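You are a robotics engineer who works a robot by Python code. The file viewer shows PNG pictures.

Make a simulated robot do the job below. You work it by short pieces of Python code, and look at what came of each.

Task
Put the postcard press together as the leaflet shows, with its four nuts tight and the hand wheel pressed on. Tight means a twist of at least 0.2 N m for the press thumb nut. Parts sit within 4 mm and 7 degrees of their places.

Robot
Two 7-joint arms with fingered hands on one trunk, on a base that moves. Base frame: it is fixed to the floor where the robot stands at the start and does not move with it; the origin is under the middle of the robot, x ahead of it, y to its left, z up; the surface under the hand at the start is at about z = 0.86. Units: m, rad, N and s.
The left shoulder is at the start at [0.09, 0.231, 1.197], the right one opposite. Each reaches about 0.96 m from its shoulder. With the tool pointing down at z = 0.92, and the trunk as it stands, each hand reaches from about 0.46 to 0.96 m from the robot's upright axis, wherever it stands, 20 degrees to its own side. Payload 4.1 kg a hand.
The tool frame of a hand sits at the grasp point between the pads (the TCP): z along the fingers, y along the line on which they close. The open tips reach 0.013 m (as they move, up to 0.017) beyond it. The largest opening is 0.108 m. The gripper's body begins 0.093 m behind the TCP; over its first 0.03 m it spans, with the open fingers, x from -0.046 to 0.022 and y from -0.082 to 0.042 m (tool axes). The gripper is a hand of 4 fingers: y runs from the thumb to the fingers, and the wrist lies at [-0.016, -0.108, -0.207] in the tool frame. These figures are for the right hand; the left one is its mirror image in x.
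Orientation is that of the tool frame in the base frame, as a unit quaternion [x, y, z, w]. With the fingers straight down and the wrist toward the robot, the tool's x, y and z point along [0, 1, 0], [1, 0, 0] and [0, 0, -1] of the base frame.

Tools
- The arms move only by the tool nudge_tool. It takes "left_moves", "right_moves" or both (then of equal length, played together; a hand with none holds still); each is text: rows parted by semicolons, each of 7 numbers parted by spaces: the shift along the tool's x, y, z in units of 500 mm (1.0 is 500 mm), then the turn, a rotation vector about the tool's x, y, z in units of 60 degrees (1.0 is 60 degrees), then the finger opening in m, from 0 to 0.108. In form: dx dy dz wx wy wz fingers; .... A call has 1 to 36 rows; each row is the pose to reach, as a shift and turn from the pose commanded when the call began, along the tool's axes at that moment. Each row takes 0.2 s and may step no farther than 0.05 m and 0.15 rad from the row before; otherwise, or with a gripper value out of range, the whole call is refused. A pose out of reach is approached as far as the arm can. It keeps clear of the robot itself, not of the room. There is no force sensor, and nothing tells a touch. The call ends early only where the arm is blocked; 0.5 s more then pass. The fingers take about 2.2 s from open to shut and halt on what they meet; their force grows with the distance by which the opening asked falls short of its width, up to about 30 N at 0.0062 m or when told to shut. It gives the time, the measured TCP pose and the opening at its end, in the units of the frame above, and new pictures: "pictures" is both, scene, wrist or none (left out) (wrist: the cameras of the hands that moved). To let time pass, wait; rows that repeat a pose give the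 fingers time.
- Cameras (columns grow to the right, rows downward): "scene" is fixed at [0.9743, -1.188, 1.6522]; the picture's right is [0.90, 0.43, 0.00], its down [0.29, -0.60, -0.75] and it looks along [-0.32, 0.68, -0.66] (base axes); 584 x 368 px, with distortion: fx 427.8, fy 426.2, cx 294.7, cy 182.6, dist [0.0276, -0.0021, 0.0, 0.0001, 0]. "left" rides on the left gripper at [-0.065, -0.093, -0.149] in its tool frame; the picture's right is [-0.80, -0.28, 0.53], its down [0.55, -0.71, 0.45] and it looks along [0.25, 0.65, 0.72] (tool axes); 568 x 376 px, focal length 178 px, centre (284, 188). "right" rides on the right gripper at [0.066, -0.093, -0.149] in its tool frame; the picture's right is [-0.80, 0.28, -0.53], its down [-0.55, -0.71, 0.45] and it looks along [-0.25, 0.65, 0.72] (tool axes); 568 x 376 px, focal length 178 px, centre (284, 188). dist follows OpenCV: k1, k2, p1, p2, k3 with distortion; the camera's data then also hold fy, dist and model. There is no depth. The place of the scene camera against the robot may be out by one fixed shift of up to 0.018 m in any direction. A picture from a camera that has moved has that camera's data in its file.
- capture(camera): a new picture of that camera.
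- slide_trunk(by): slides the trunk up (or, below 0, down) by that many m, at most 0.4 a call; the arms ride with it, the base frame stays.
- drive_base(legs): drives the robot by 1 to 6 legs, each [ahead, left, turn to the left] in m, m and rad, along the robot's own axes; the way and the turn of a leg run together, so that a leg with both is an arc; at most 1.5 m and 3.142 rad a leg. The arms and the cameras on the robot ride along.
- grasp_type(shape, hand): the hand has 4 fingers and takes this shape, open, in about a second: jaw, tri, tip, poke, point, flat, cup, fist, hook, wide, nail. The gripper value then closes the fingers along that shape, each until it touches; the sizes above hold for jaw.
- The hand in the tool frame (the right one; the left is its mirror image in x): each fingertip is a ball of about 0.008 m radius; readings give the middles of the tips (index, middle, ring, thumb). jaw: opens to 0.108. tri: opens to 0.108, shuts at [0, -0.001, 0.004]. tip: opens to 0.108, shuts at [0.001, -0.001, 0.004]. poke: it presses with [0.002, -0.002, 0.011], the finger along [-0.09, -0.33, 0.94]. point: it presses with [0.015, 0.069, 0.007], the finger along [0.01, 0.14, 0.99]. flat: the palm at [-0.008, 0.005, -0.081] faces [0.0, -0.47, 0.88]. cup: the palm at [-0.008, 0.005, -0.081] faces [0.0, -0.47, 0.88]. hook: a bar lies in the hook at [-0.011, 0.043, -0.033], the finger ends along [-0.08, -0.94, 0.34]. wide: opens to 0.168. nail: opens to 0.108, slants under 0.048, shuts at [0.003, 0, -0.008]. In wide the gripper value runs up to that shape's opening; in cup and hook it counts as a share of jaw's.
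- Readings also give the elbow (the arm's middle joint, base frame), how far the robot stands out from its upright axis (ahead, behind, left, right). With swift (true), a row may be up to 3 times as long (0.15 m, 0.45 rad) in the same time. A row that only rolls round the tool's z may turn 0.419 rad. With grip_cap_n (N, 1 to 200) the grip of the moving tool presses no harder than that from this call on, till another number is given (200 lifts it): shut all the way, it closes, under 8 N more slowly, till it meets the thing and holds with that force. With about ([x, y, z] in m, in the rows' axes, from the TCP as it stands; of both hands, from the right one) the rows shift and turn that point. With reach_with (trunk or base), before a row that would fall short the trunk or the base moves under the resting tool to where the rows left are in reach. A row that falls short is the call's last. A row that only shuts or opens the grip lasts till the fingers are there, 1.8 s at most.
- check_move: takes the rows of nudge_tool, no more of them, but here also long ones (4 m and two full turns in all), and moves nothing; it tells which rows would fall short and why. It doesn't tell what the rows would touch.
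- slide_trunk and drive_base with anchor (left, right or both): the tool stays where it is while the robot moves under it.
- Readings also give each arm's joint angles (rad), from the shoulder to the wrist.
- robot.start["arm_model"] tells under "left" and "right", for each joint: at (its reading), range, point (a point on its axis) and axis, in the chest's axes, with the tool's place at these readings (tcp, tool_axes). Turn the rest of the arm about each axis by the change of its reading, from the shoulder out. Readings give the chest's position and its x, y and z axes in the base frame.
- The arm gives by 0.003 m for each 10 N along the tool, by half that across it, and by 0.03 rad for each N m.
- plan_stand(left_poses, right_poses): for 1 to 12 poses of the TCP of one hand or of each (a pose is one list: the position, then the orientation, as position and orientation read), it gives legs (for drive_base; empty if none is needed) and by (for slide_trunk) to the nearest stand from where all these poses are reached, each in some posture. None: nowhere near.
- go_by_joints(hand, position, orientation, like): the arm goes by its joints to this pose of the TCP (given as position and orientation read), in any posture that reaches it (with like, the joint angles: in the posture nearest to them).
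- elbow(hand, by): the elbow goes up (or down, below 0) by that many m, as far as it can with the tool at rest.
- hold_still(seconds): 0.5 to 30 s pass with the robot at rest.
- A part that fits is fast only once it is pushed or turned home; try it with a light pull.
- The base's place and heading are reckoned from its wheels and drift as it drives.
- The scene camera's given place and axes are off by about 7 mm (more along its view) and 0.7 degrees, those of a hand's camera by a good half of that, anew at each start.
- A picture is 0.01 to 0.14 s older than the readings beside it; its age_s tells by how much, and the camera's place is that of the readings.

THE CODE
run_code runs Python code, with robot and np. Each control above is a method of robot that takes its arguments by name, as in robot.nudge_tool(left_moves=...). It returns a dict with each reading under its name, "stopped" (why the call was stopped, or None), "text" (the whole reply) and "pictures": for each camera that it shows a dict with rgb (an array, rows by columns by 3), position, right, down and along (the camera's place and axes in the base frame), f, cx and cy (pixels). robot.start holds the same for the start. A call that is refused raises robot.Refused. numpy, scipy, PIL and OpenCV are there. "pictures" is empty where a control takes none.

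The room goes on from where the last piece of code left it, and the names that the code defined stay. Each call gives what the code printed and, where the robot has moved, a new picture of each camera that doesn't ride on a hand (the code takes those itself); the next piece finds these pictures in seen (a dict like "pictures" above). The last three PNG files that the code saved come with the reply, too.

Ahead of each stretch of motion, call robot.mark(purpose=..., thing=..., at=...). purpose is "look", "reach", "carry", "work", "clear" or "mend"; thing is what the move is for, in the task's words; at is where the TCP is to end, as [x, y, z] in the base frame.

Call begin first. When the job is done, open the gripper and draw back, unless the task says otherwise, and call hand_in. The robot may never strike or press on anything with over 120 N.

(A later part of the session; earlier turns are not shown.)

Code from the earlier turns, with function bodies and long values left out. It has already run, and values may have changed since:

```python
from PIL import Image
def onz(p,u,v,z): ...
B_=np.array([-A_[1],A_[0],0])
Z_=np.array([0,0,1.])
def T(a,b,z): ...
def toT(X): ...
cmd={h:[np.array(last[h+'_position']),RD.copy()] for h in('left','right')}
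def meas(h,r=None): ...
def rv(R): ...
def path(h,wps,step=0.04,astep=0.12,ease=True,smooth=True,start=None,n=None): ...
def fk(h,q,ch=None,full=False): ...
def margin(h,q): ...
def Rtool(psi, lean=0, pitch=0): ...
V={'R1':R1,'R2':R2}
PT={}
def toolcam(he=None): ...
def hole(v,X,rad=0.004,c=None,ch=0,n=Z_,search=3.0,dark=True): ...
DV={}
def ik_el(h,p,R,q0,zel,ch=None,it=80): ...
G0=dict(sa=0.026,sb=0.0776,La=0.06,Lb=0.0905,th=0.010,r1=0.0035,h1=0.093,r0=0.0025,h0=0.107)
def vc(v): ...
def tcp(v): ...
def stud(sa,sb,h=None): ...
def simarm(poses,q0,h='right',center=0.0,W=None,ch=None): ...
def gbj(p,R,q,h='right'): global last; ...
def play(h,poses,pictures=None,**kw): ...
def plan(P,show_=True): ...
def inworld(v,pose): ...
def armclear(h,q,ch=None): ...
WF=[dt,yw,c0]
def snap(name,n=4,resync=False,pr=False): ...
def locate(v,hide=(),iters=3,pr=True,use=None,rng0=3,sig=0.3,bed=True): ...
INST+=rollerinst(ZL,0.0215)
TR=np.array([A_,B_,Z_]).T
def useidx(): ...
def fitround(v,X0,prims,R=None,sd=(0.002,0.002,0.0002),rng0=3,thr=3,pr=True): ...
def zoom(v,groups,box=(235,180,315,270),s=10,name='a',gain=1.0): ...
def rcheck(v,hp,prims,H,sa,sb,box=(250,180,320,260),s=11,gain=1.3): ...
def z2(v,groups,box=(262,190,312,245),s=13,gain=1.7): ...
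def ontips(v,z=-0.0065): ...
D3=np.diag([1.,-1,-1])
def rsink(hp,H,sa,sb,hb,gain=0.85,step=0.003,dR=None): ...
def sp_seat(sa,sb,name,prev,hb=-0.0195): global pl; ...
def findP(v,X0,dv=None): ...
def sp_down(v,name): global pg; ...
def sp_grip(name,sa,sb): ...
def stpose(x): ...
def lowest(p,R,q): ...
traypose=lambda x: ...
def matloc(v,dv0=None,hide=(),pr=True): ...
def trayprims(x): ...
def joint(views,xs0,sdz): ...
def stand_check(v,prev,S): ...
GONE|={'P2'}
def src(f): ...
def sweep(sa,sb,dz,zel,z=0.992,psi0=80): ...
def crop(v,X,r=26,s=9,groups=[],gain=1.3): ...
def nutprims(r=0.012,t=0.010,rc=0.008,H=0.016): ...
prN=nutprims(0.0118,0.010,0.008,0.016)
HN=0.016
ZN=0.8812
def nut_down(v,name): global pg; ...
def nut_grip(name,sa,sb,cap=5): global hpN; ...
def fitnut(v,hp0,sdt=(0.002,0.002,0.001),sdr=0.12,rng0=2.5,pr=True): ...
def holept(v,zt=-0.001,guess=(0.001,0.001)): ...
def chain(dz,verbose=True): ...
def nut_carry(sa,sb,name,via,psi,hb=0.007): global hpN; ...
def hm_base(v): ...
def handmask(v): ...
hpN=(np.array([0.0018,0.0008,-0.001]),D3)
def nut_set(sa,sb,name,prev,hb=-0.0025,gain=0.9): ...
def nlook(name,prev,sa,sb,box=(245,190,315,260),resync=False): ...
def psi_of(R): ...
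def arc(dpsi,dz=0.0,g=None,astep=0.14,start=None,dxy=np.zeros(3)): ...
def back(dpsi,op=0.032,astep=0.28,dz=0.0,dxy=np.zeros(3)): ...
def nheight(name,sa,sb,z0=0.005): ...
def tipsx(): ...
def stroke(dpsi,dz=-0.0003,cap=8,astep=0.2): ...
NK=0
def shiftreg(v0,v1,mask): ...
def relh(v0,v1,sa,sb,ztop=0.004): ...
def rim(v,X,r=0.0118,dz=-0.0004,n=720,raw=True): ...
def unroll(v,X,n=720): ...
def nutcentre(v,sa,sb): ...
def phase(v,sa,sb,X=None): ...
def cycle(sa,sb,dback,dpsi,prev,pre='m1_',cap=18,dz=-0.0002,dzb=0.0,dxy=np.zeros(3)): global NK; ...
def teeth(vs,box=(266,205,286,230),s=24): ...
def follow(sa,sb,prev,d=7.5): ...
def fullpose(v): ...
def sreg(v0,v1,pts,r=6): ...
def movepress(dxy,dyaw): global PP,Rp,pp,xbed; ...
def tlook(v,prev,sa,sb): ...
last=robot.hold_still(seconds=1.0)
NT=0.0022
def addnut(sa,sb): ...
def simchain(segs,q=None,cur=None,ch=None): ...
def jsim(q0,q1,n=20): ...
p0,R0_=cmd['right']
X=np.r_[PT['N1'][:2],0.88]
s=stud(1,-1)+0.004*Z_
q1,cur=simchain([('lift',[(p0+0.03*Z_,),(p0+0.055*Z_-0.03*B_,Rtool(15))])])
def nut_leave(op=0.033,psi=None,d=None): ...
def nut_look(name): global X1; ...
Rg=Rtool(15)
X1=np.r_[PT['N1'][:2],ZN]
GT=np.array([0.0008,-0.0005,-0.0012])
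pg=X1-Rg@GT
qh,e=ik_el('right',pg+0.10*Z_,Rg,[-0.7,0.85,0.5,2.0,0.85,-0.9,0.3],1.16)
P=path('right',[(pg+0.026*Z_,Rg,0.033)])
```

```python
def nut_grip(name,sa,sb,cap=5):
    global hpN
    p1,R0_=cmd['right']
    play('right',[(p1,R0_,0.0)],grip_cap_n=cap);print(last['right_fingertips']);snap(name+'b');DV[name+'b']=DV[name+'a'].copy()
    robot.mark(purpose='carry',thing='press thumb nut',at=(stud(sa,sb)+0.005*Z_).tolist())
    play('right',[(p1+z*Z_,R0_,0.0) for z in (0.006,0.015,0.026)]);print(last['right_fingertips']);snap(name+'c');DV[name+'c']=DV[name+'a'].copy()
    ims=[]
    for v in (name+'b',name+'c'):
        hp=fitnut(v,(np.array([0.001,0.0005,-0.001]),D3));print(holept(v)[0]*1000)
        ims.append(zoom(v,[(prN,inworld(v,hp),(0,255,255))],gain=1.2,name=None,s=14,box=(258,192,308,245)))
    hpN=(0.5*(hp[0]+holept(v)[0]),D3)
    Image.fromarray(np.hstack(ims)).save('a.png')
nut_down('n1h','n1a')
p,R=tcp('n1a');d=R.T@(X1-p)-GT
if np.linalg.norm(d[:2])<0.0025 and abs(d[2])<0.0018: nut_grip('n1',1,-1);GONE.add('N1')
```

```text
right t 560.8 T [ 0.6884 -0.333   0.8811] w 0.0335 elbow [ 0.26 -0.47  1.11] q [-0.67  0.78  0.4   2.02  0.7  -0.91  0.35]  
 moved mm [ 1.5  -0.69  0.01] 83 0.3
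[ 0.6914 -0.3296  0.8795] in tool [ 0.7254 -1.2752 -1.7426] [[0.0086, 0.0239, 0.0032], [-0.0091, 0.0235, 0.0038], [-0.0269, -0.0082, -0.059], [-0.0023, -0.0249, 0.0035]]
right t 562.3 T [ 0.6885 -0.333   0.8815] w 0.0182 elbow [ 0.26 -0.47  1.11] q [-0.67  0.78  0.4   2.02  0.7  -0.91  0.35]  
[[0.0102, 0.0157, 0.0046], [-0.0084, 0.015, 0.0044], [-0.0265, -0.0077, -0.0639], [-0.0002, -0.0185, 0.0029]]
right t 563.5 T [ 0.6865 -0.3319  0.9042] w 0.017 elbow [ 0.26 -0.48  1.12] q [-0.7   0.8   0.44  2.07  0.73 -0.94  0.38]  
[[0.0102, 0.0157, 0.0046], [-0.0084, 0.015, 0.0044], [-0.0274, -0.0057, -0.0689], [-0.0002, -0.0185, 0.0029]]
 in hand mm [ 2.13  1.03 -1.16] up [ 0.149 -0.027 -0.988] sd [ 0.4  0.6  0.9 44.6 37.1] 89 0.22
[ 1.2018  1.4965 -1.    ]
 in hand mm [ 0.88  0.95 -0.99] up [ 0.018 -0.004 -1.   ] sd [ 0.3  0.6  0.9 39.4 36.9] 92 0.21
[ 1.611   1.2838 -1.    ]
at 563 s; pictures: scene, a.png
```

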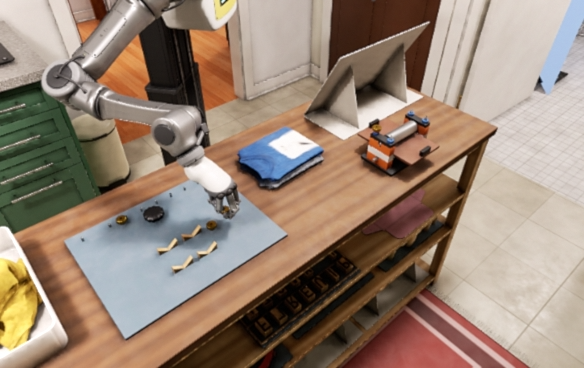

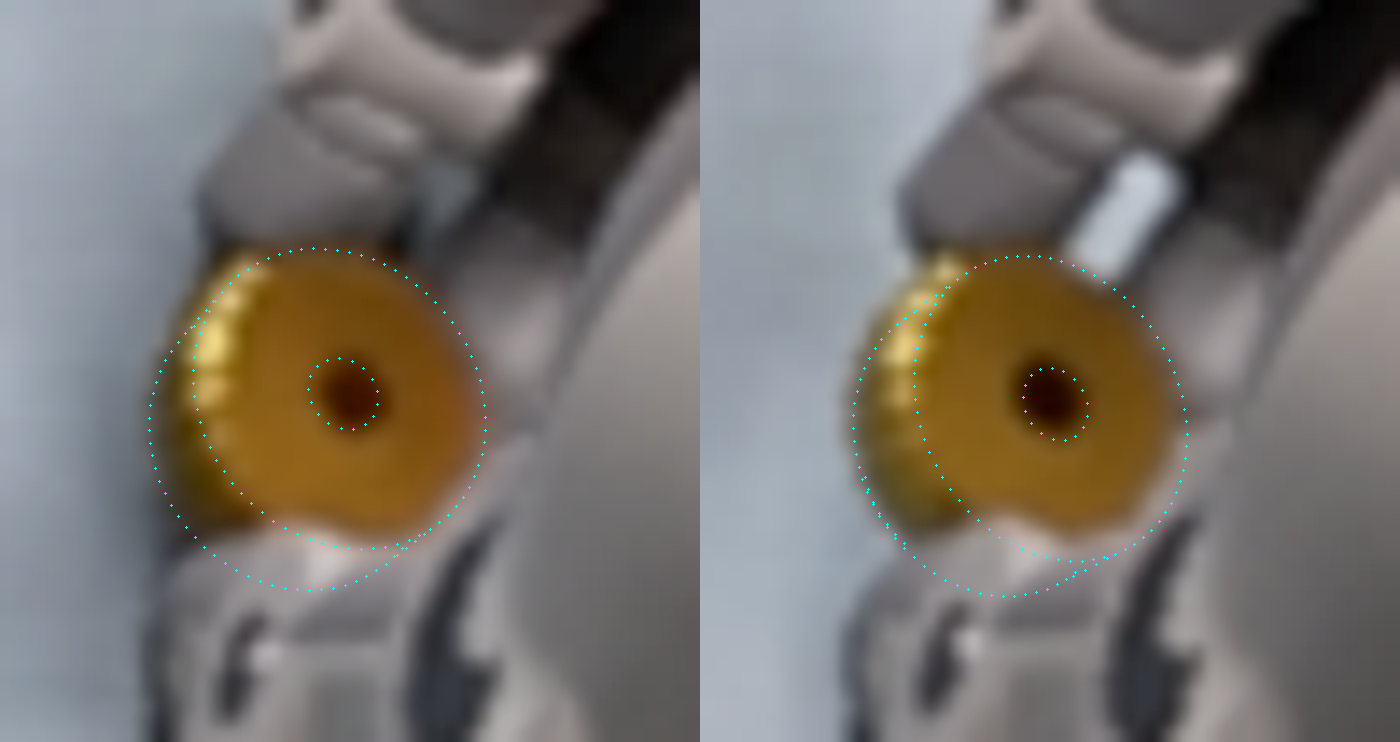

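```python
hpN=(holept('n1c',zt=-0.0016)[0]+[-0.0004,-0.0002,0],D3);print(hpN[0])
def nut_carry(sa,sb,name,via,psi,hb=0.006,dv=T(0.002,-0.003,0),app=-0.035*B_):
    global hpN
    Rt=Rtool(psi);cb=hpN[0]-HN*hpN[1][:,2];pt=stud(sa,sb)+hb*Z_-Rt@cb
    cmd['right'][0]=0.5*(cmd['right'][0]+tcp(list(V)[-1])[0])
    P=path('right',via+[(pt+0.022*Z_+app,Rt),(pt+0.007*Z_,Rt),(pt,Rt)],step=0.04);Q=plan(P);play('right',P);snap(name);print(last['right_fingertips'])
    DV[name]=dv.copy();locate(name,use=useidx());print(fullpose(name))
    h_=holept(name,zt=hpN[0][2]);print(h_)
    return rcheck(name,hpN,prN,HN,sa,sb,box=(220,170,330,280),s=8,gain=1.4)
e=nut_carry(1,-1,'m2a',[(T(0.72,-0.28,0.95),Rtool(30)),(T(0.79,-0.08,1.02),Rtool(100))],152)
```

```text
[ 0.0014  0.0007 -0.0016]
rows 23 err 0.0 end q [ 1.03  0.74 -0.55  0.85  1.64 -1.85 -1.73] min margin [0.48 1.14 2.02 0.45 1.06 0.13 1.27] j6 -1.88 -0.89 j2max 1.32 elbow end [ 0.63 -0.08  1.22] min elbow z 1.132 leaf 0.169
right t 568.5 T [0.8139 0.1399 1.003 ] w 0.0165 elbow [ 0.63 -0.1   1.22] q [ 1.    0.78 -0.57  0.95  1.69 -1.83 -1.67]  
[[0.0102, 0.0157, 0.0046], [-0.0084, 0.015, 0.0044], [-0.0273, -0.0045, -0.0692], [0.0, -0.0183, 0.0033]]
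m2a shift [ 1.81 -3.82 -1.06] sd [0.33 0.41 0.8 ] n 118 68 med 0.31 0.6
(array([-0.14,  0.87, -1.47]), np.float64(0.38))
(array([ 0.0018,  0.0008, -0.0016]), array([282.3606, 219.8285]), np.float64(1.0467567869114605))
 bottom-tip mm [-1.1  -1.97  5.45] up [0.002 0.003 1.   ]
at 568 s; pictures: scene, a.png
```

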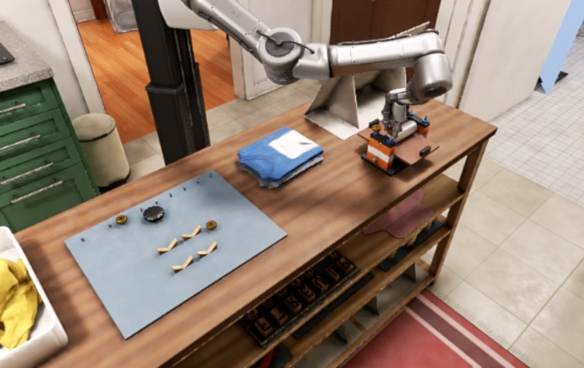

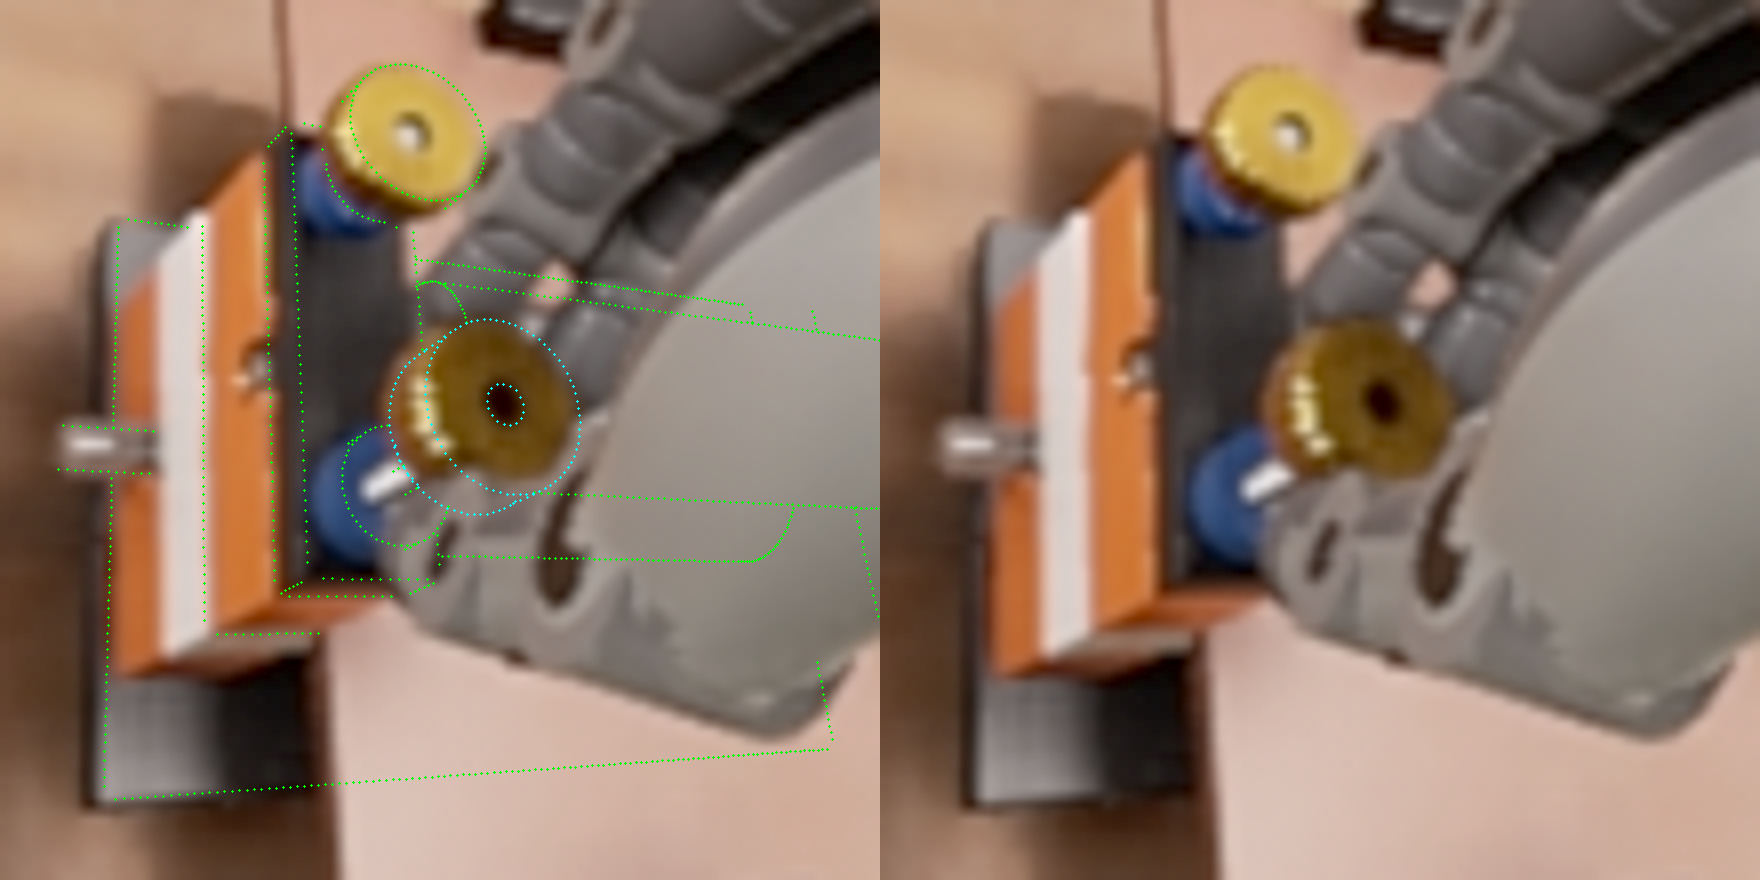

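```python
def nut_near(sa,sb,v,prev):
    rsink(hpN,HN,sa,sb,0.0012,gain=0.9,step=0.0016)
    snap(v);DV[v]=DV[prev].copy();locate(v,use=useidx());print(holept(v,zt=hpN[0][2]))
    return rcheck(v,hpN,prN,HN,sa,sb,box=(245,190,315,260),s=12,gain=1.4)
e=nut_near(1,-1,'m2b','m2a')
```

```text
right t 569.3 T [0.8171 0.1412 0.9996] w 0.0165 elbow [ 0.63 -0.09  1.22] q [ 1.01  0.77 -0.58  0.92  1.68 -1.82 -1.69]  
m2b shift [ 1.7  -3.23 -0.67] sd [0.32 0.39 0.76] n 125 68 med 0.27 0.47
(array([ 0.0023,  0.0011, -0.0016]), array([282.1274, 219.4295]), np.float64(0.9113741490154014))
 bottom-tip mm [ 0.39 -0.01  1.44] up [0.001 0.002 1.   ]
at 569 s; pictures: scene, a.png
```

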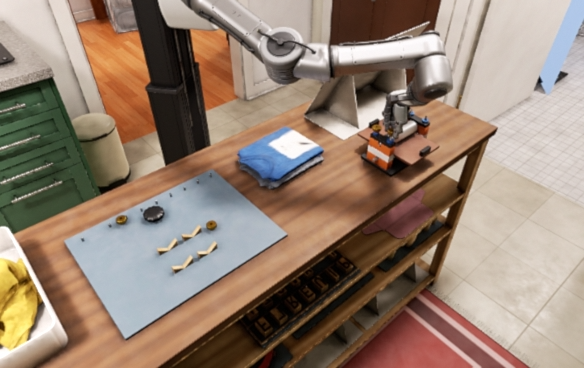

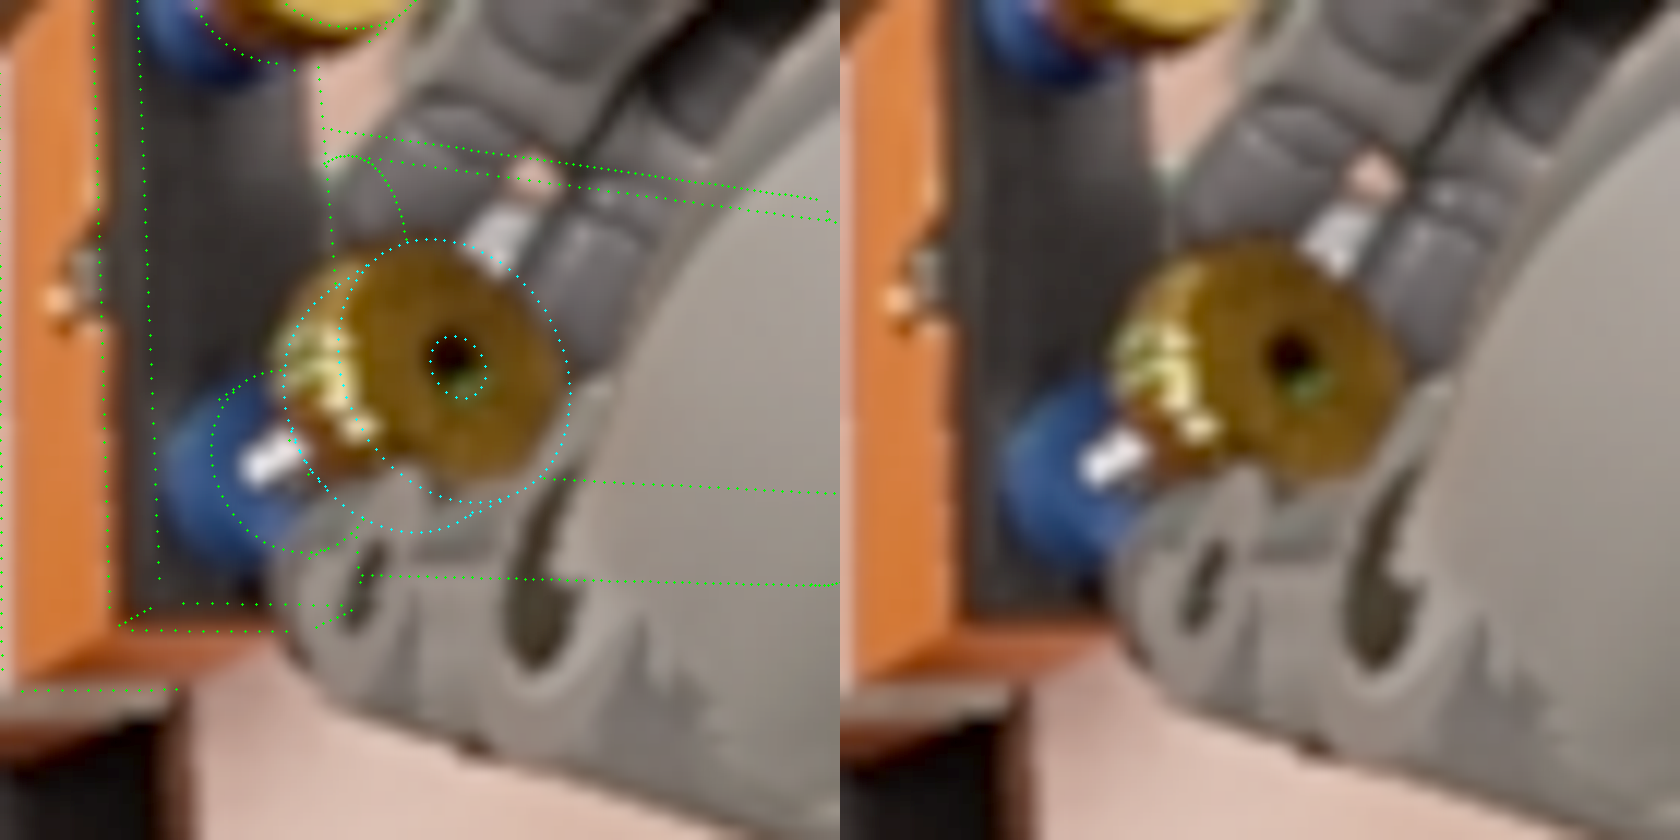

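```python
hpN=(np.array([0.0019,0.0008,-0.0016]),D3)
def nut_on(sa,sb,name,prev,hb=-0.0115):
    p0,R0_=cmd['right'];cb=hpN[0]-HN*hpN[1][:,2];d=(stud(sa,sb)-(p0+R0_@cb));dz=d[2]+hb;d[2]=0;print(toT(d)*1000)
    P=[(p0+0.8*d+f*dz*Z_,R0_,0.0) for f in (0.05,0.15,0.3,0.48,0.66,0.82,0.93,1.0)];play('right',P)
    z=nlook(name,prev,sa,sb);print((nheight(name,sa,sb)*1000).round(2))
nut_on(1,-1,'m2c','m2b')
```

```text
[-0.0924  0.3705  0.    ]
right t 571.1 T [0.8163 0.1415 0.9878] w 0.0159 elbow [ 0.63 -0.09  1.21] q [ 1.    0.75 -0.58  0.9   1.67 -1.81 -1.71]  
m2c shift [ 1.5  -4.73 -1.3 ] sd [0.31 0.41 0.78] n 130 61 med 0.32 0.52
 hole px [282.   219.71] [[0.0087, 0.0147, 0.0054], [-0.0089, 0.0123, 0.0041], [0.0002, -0.0165, 0.0029]] cmd-act [-0.13 -0.83  0.07]
 nut top over tip mm 4.9 miss px 0.24  TCP-tip [1.74 2.11 2.83]
[-0.08 -0.04  4.69]
at 571 s; pictures: scene, a.png
```

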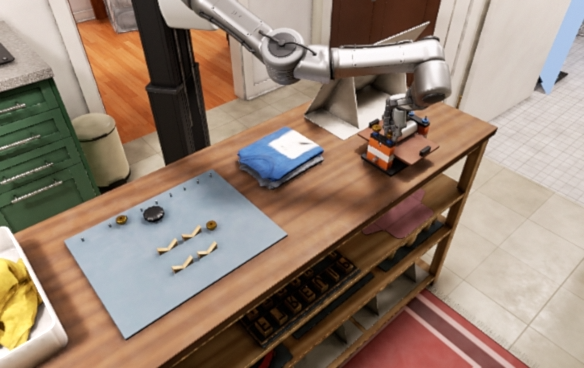

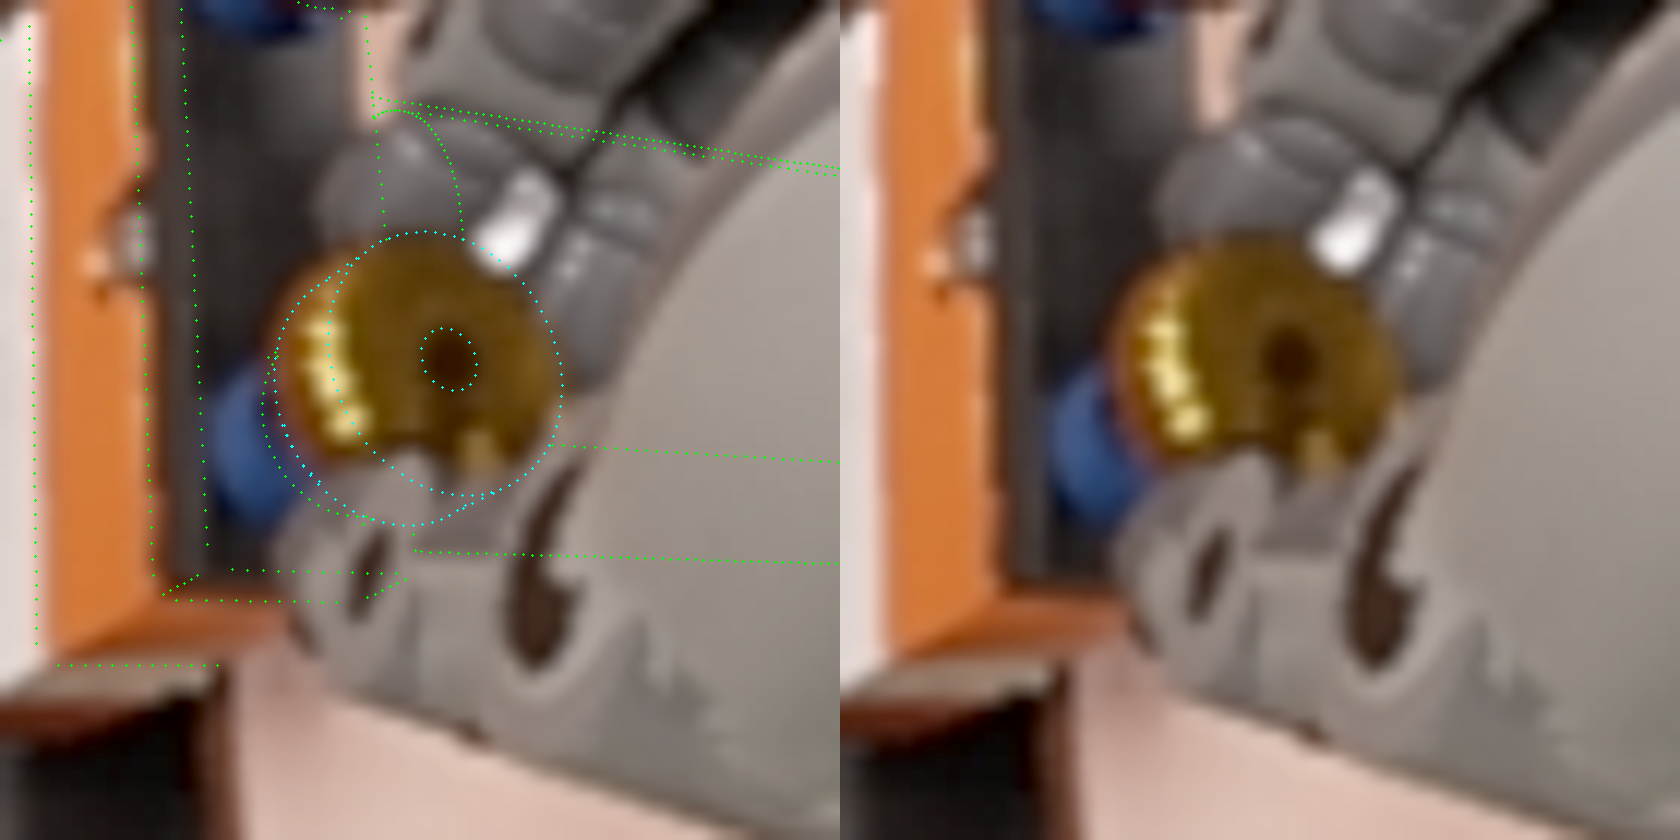

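```python
tc=toolcam()
def onx(u,x):
    P0=onz(tc,*u,0.0);o=tc['position'];d=P0-o;return (o+d*(x-o[0])/d[0])*1000
for nm,u in [('hole1',(275.3,238)),('hole2',(289.5,240)),('leftbulge',(268,238)),('low',(272,247)),('low2',(283,251))]:
    print(nm,[onx(u,x).round(1) for x in (0.0,0.004,0.008,0.012)])
OFF=np.array([0.001,-0.0004,0.0])
P=arc(-160,dz=-0.0003,astep=0.2);Q=plan(P)
Image.fromarray(V['S21']['rgb'][85:145,345:415].astype(np.uint8)).resize((1260,1080),Image.LANCZOS).save('b.png')
```

```text
hole1 [array([  0. , -18. ,   4.1]), array([  4. , -22.7,  -5.7]), array([  8. , -27.4, -15.4]), array([ 12. , -32.1, -25.2])]
hole2 [array([  0. , -28. , -26.9]), array([  4. , -32.1, -34.8]), array([  8. , -36.2, -42.6]), array([ 12. , -40.3, -50.4])]
leftbulge [array([  0. , -12.7,  24. ]), array([  4. , -17.8,  13. ]), array([  8. , -22.8,   2. ]), array([ 12. , -27.8,  -9. ])]
low [array([  0. , -27.7,   4.2]), array([  4. , -31.8,  -5.6]), array([  8. , -35.9, -15.4]), array([ 12. , -40. , -25.1])]
low2 [array([  0. , -36.8, -21.4]), array([  4. , -40.3, -29.6]), array([  8. , -43.9, -37.8]), array([ 12. , -47.4, -46. ])]
rows 16 err 0.0 end q [ 0.58  0.63 -0.47  1.68  0.2  -1.73  1.3 ] min margin [1.66 1.03 2.   0.74 1.19 0.25 1.36] j6 -1.76 -1.1 j2max 0.94 elbow end [ 0.56 -0.14  1.08] min elbow z 1.078 leaf 0.054
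at 571 s; pictures: b.png
```

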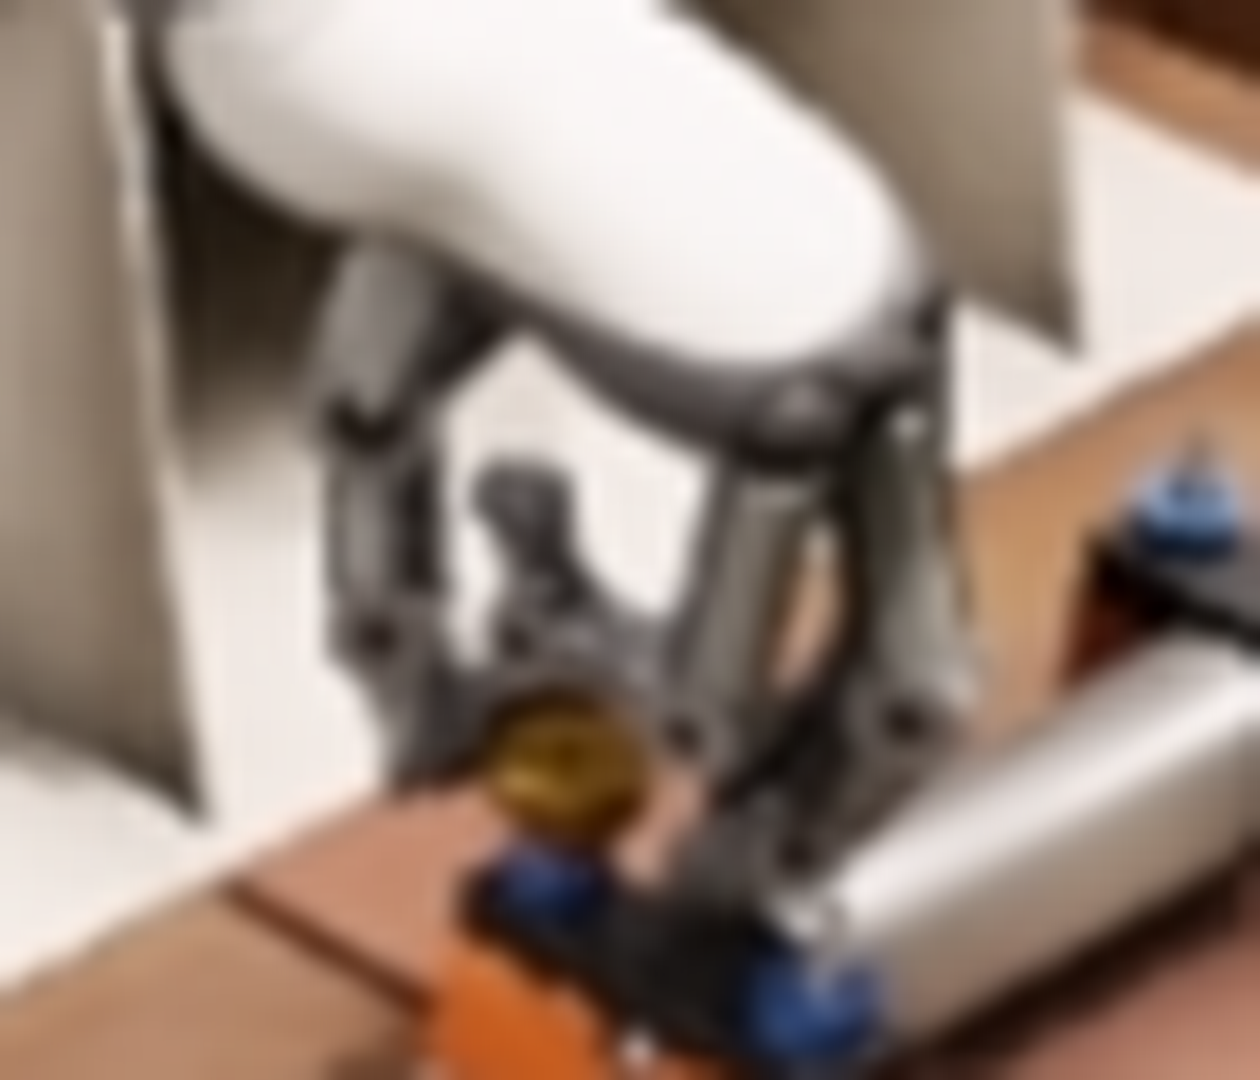

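```python
TURN=0
def nstat(v,prev,sa,sb):
    snap(v,6);DV[v]=DV[prev].copy();locate(v,use=useidx(),pr=False);p,R=tcp(v);X=nutcentre(v,sa,sb)
    print('  ',v,'turned',TURN,tipsx(),'in tool',(R.T@(X-p)*1000).round(1),'height',round(nheight(v,sa,sb)[2]*1000,2),'phase',phase(v,sa,sb,X)[:2],'psi',round(psi_of(R),1),'lag',round(psi_of(R)-psi_of(cmd['right'][1]),2),'DV',(toT(DV[v])*1000).round(1),'leaf',round(armclear('right',last['right_joint angles']),3));return v
def spin(sa,sb,dpsi,prev,pre,cap=8,dz=-0.0003,dzb=0.0,dxy=np.zeros(3),dback=None,astep=0.26):
    global NK,TURN
    NK+=1;P=back(dpsi if dback is None else dback,op=0.030,dz=dzb,dxy=dxy,astep=0.3);p1,R1=P[-1][:2];P+=[(p1,R1,0.0),(p1,R1,0.0)]+arc(-dpsi,dz=dz,g=0.0,astep=astep,start=(p1,R1))
    Q=simarm(P,last['right_joint angles']);cl=min(armclear('right',q) for q in Q);mg=np.min([margin('right',q) for q in Q])
    assert cl>0.018 and mg>0.07,(cl,mg)
    play('right',P,grip_cap_n=cap);TURN+=dpsi;return nstat(pre+'%d'%NK,prev,sa,sb)
robot.mark(purpose='work',thing='press thumb nut',at=P[-1][0].tolist())
play('right',P);TURN=160;DV['tmp']=T(0.0005,-0.0012,-0.0005);v0=nstat('m2d','tmp',1,-1)
NK=0;v=spin(1,-1,160,v0,'m2_')
teeth([v0,v],box=(250,185,310,255),s=13)
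```

```text
right t 574.8 T [0.8163 0.1386 0.9867] w 0.0158 elbow [ 0.56 -0.15  1.07] q [ 0.58  0.63 -0.47  1.7   0.2  -1.76  1.31]  
   m2d turned 160 tips [[10.0, 13.9, 4.6], [-9.2, 14.2, 4.1], [-1.2, -18.5, 3.0]] in tool [ 1.1  0.3 -2.7] height 5.64 phase (np.float64(4.4), np.float64(0.53)) psi -8.0 lag 0.02 DV [-0.5 -1.  -0.3] leaf 0.053
right t 582.3 T [0.8157 0.1363 0.9852] w 0.0163 elbow [ 0.56 -0.16  1.08] q [ 0.58  0.67 -0.52  1.71  0.24 -1.74  1.36]  
   m2_1 turned 320 tips [[9.8, 15.7, 5.0], [-10.2, 11.6, 3.4], [-0.7, -18.6, 2.7]] in tool [ 2.9  0.8 -2.5] height 4.65 phase (np.float64(11.5), np.float64(3.82)) psi -8.1 lag -0.07 DV [ 0.2 -0.8 -0.9] leaf 0.055
at 582 s; pictures: scene, a.png
```

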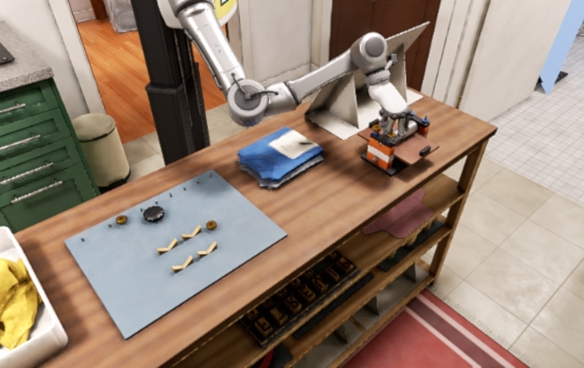

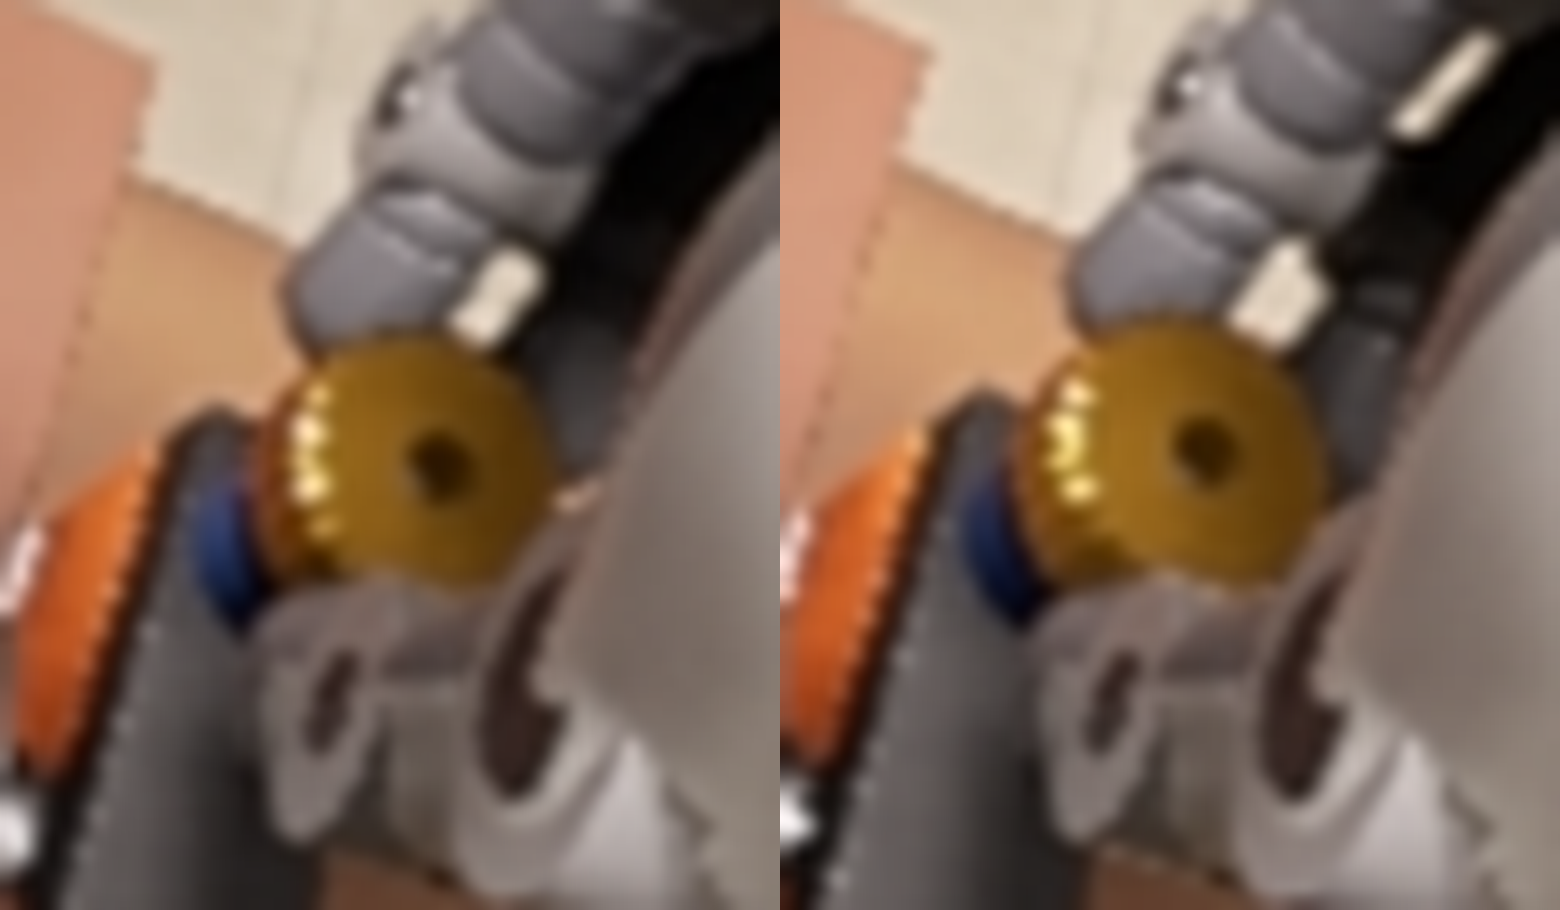

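```python
vs=[v]
for i in range(4):
    v=spin(1,-1,160,v,'m2_',dz=0.0 if i<3 else -0.0003,dxy=0.0007*cmd['right'][1][:,0] if i==0 else np.zeros(3));vs.append(v)
    p,R=tcp(v);d=R.T@(nutcentre(v,1,-1)-p)
    if np.linalg.norm(d[:2]-[0.0015,0])>0.004: break
teeth(vs,box=(262,198,302,242),s=9)
```

```text
right t 589.6 T [0.816  0.1359 0.9853] w 0.0137 elbow [ 0.57 -0.16  1.09] q [ 0.6   0.7  -0.55  1.72  0.27 -1.73  1.39]  
   m2_2 turned 480 tips [[9.8, 16.0, 4.3], [-9.4, 10.9, 3.2], [-1.9, -19.2, 4.6]] in tool [ 3.3  0.5 -2. ] height 4.6 phase (np.float64(6.6), np.float64(3.69)) psi -7.9 lag 0.05 DV [ 0.2 -0.9 -0.6] leaf 0.059
right t 597.1 T [0.8162 0.136  0.9853] w 0.0155 elbow [ 0.58 -0.17  1.11] q [ 0.61  0.74 -0.6   1.73  0.31 -1.72  1.44]  
   m2_3 turned 640 tips [[9.8, 14.8, 4.0], [-8.6, 11.1, 2.5], [-0.9, -19.2, 2.8]] in tool [ 3.4  0.3 -1.9] height 3.92 phase (np.float64(9.5), np.float64(1.66)) psi -8.0 lag -0.03 DV [-0.4  0.2 -0.5] leaf 0.06
right t 604.6 T [0.8158 0.1369 0.9851] w 0.018 elbow [ 0.59 -0.17  1.11] q [ 0.63  0.78 -0.65  1.74  0.35 -1.71  1.48]  
   m2_4 turned 800 tips [[9.7, 15.8, 3.1], [-9.6, 13.1, 3.9], [-0.9, -19.2, 2.8]] in tool [ 2.6  0.9 -1.5] height 3.34 phase (np.float64(9.3), np.float64(2.94)) psi -7.9 lag 0.03 DV [-0.4 -0.5 -0.2] leaf 0.062
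right t 612.0 T [0.8158 0.1365 0.9862] w 0.0167 elbow [ 0.59 -0.18  1.13] q [ 0.66  0.81 -0.7   1.74  0.39 -1.69  1.52]  
   m2_5 turned 960 tips [[9.2, 15.7, 4.1], [-9.0, 12.0, 3.2], [-0.9, -19.2, 2.8]] in tool [ 2.5  0.6 -0.1] height 2.77 phase (np.float64(6.8), np.float64(5.0)) psi -8.0 lag -0.06 DV [-0.1 -1.2  0.5] leaf 0.066
at 612 s; pictures: scene, a.png
```

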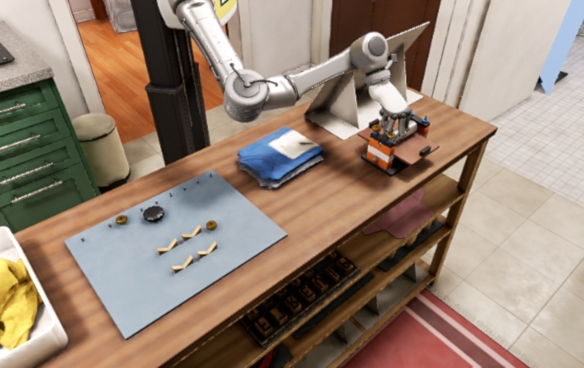

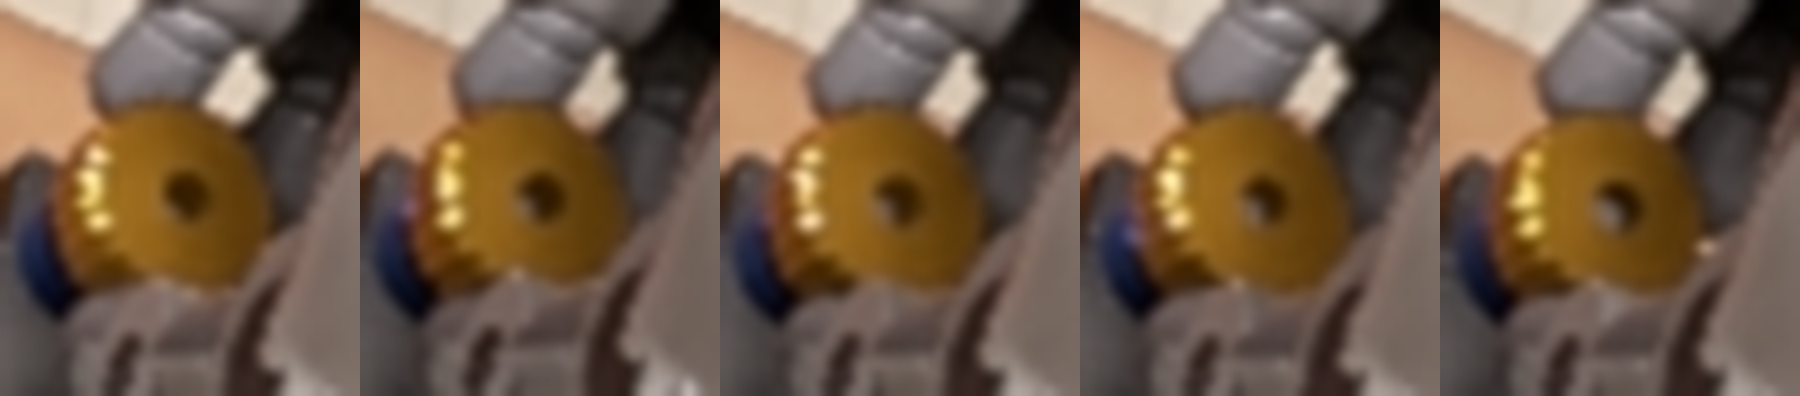

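```python
vs=[v]
for i in range(3):
    v=spin(1,-1,160,v,'m2_',dz=-0.0004,dxy=0.0012*cmd['right'][1][:,0] if i==0 else np.zeros(3));vs.append(v)
    p,R=tcp(v);d=R.T@(nutcentre(v,1,-1)-p)
    if np.linalg.norm(d[:2]-[0.0015,0])>0.004: break
teeth(vs,box=(262,198,302,242),s=11)
```

```text
right t 619.5 T [0.8173 0.1353 0.9843] w 0.0138 elbow [ 0.59 -0.18  1.14] q [ 0.68  0.85 -0.75  1.75  0.43 -1.67  1.56]  
   m2_6 turned 1120 tips [[9.1, 16.4, 3.2], [-10.0, 9.0, 4.2], [-0.6, -19.8, 2.8]] in tool [ 3.  -0.4 -0.4] height 2.33 phase (np.float64(7.9), np.float64(4.2)) psi -7.6 lag 0.34 DV [-0.6 -0.1  0.3] leaf 0.069
right t 626.8 T [0.8173 0.1357 0.9831] w 0.0159 elbow [ 0.6  -0.19  1.15] q [ 0.7   0.88 -0.8   1.75  0.46 -1.65  1.6 ]  
   m2_7 turned 1280 tips [[9.1, 16.4, 3.2], [-10.0, 9.0, 4.2], [-0.6, -19.8, 2.8]] in tool [ 3.5 -0.4 -0.3] height 2.07 phase (np.float64(14.7), np.float64(6.98)) psi -8.1 lag -0.13 DV [-0.1 -1.2 -0.6] leaf 0.07
right t 634.1 T [0.8169 0.1382 0.9844] w 0.0171 elbow [ 0.6  -0.19  1.16] q [ 0.72  0.9  -0.84  1.76  0.48 -1.63  1.63]  
   m2_8 turned 1440 tips [[9.0, 15.1, 3.7], [-10.4, 10.9, 4.7], [-0.6, -19.8, 2.8]] in tool [ 1.5 -0.   0. ] height 1.78 phase (np.float64(11.1), np.float64(7.38)) psi -7.7 lag 0.24 DV [-1.6 -1.5 -0.3] leaf 0.07
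at 634 s; pictures: scene, a.png
```

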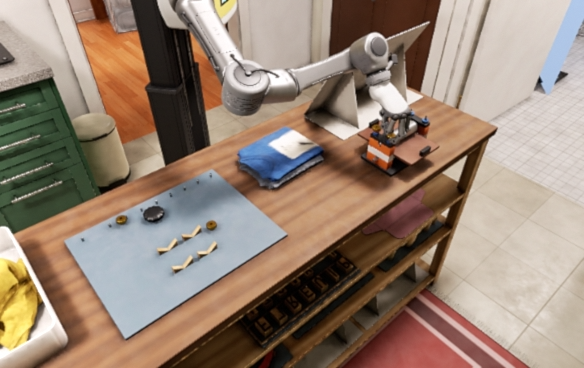

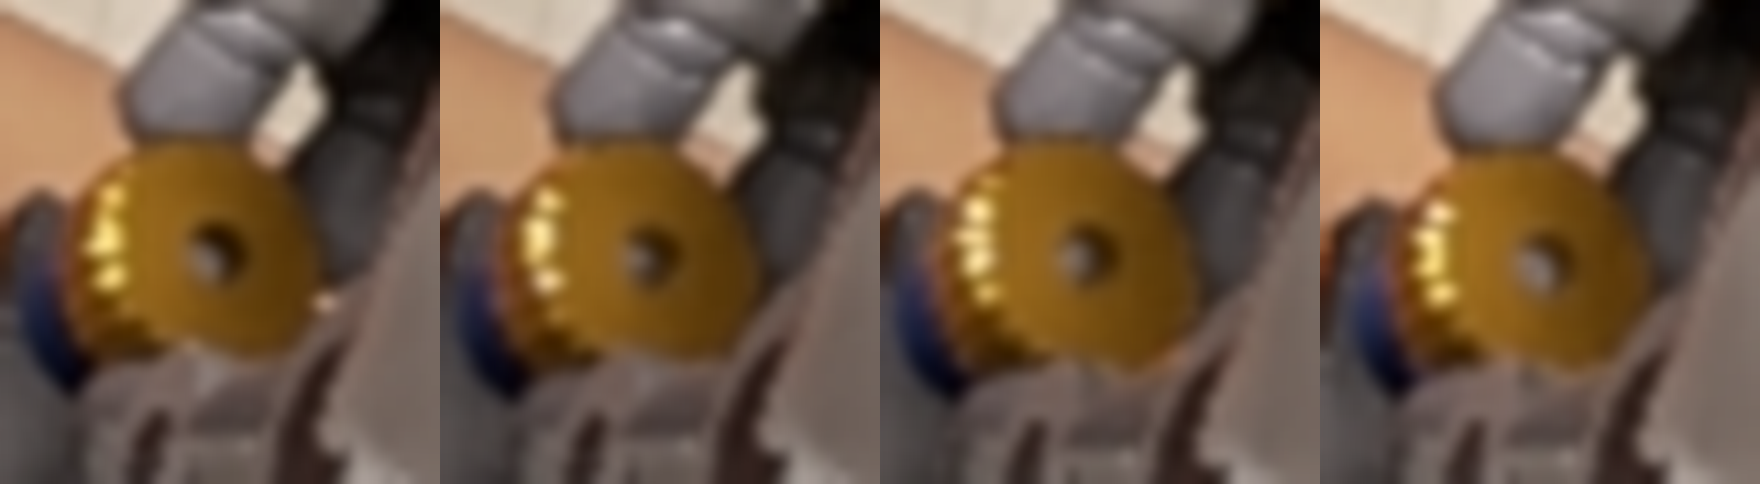

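```python
v2=follow(1,-1,v);TURN+=7.5;teeth([v,v2],box=(262,200,302,242),s=20)
```

```text
right t 635.2 T [0.8171 0.1394 0.9847] w 0.0171 elbow [ 0.61 -0.17  1.16] q [ 0.75  0.86 -0.84  1.73  0.48 -1.73  1.73]  
   m2_8t tips [[9.0, 15.1, 3.7], [-9.0, 13.5, 5.2], [-0.6, -19.8, 2.8]] shift px [0.97 0.16] phase 11.1 -> 10.3 amp 7.38 2.77 change -0.8 nut [0.09 0.1  1.26]
at 635 s; pictures: scene, a.png
```

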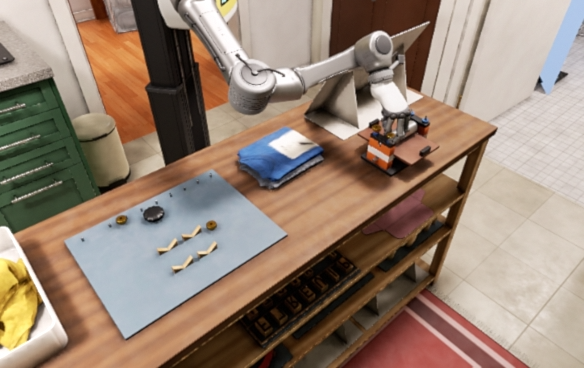

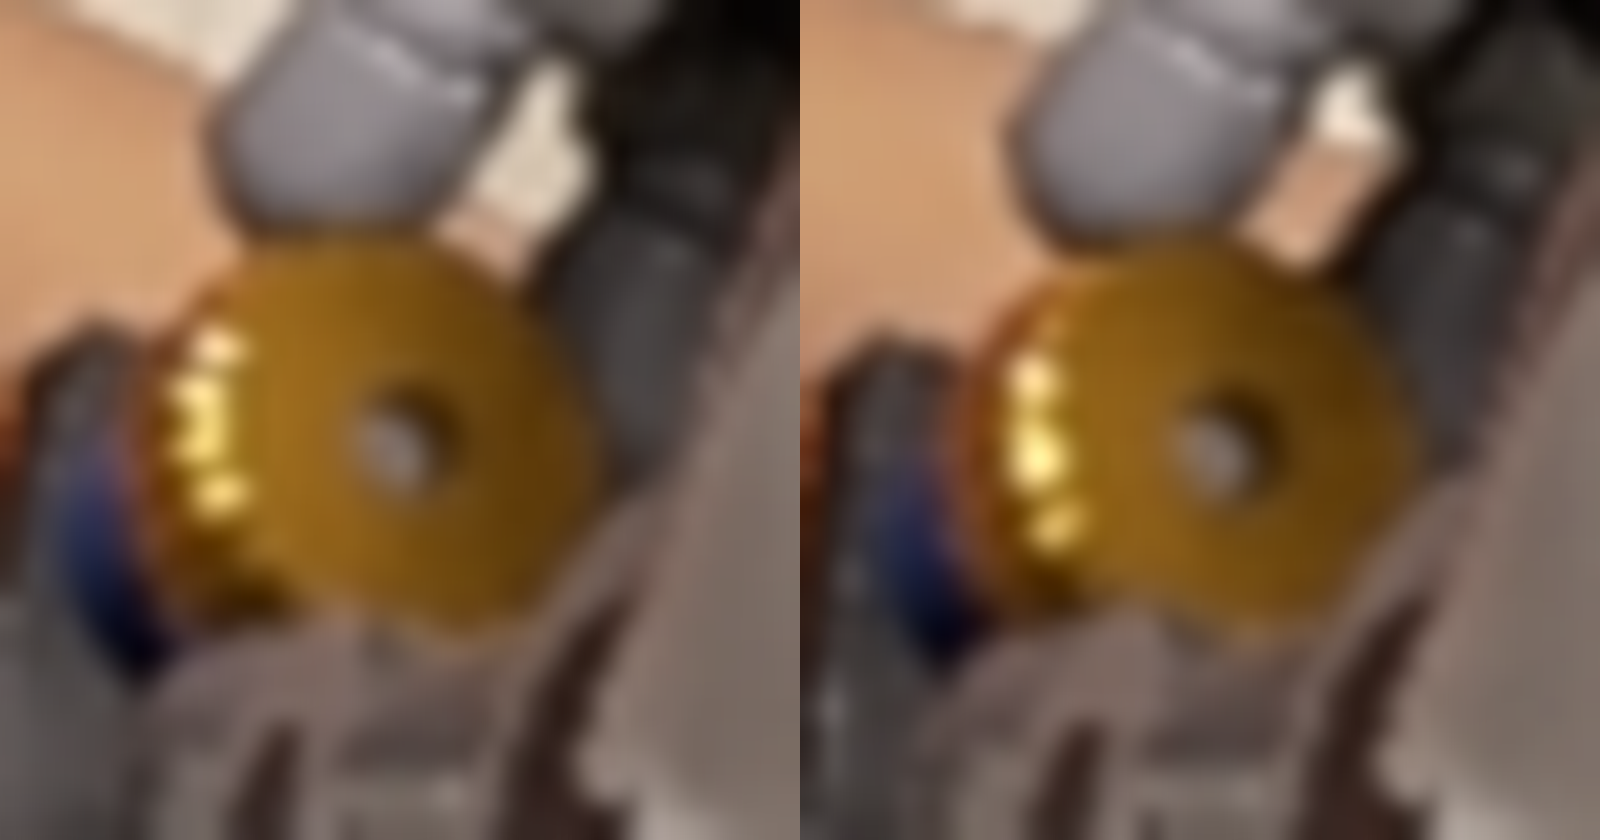

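```python
def tighten(sa,sb,prev,name,dback,dpsi,cap=27,aim=np.array([-0.0017,-0.0005,-0.001]),look=True):
    global OFF
    OFF=np.array([-0.0008,-0.0004,0.0])
    P=back(dback,op=0.031,astep=0.25);plan(P);play('right',P);d=np.zeros(3)
    if look:
        v=name+'o';snap(v,6);DV[v]=DV[prev].copy();locate(v,use=useidx(),pr=False);p,R=tcp(v);X=nutcentre(v,sa,sb);h_=R.T@(X-p);print('  open: in tool',(h_*1000).round(1),'phase',phase(v,sa,sb,X)[:2])
        d=R@np.clip((h_-aim)*[0.8,0.8,0.5],-0.0025,0.0025)
    p1,R1=cmd['right'];p1=p1+d
    P=[(p1,R1,0.031),(p1,R1,0.0),(p1,R1,0.0)]+arc(-dpsi,g=0.0,astep=0.18,start=(p1,R1))
    play('right',P,grip_cap_n=cap);tlook(name,prev,sa,sb);return name
v3=tighten(1,-1,v2,'m2T1',52.5,45)
teeth([v,'m2T1o',v3],box=(255,185,310,245),s=11)
```

```text
rows 6 err 0.0 end q [ 0.7   1.1  -0.89  1.79  0.71 -1.02  0.96] min margin [1.84 1.25 1.67 0.72 2.15 0.3  1.28] j6 -1.71 -1.02 j2max 1.1 elbow end [ 0.61 -0.25  1.21] min elbow z 1.157 leaf 0.065
right t 637.8 T [0.8167 0.1409 0.983 ] w 0.0308 elbow [ 0.6  -0.26  1.2 ] q [ 0.68  1.11 -0.87  1.82  0.7  -1.04  0.96]  
  open: in tool [-1.  -0.4 -0.9] phase (np.float64(7.8), np.float64(1.93))
right t 640.9 T [0.8172 0.1408 0.9827] w 0.013 elbow [ 0.61 -0.19  1.16] q [ 0.73  0.9  -0.86  1.76  0.48 -1.63  1.64]  
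m2T1 tips [[10.5, 10.5, 3.4], [-9.1, 13.9, 3.8], [-1.3, -19.4, 3.1]] nut in tool [-1.83  0.7  -0.75] phase (np.float64(12.8), np.float64(4.24)) psi -7.84 lag 0.13 press 0.28 DV [-1.3 -2.6 -0.6]
at 641 s; pictures: scene, a.png
```

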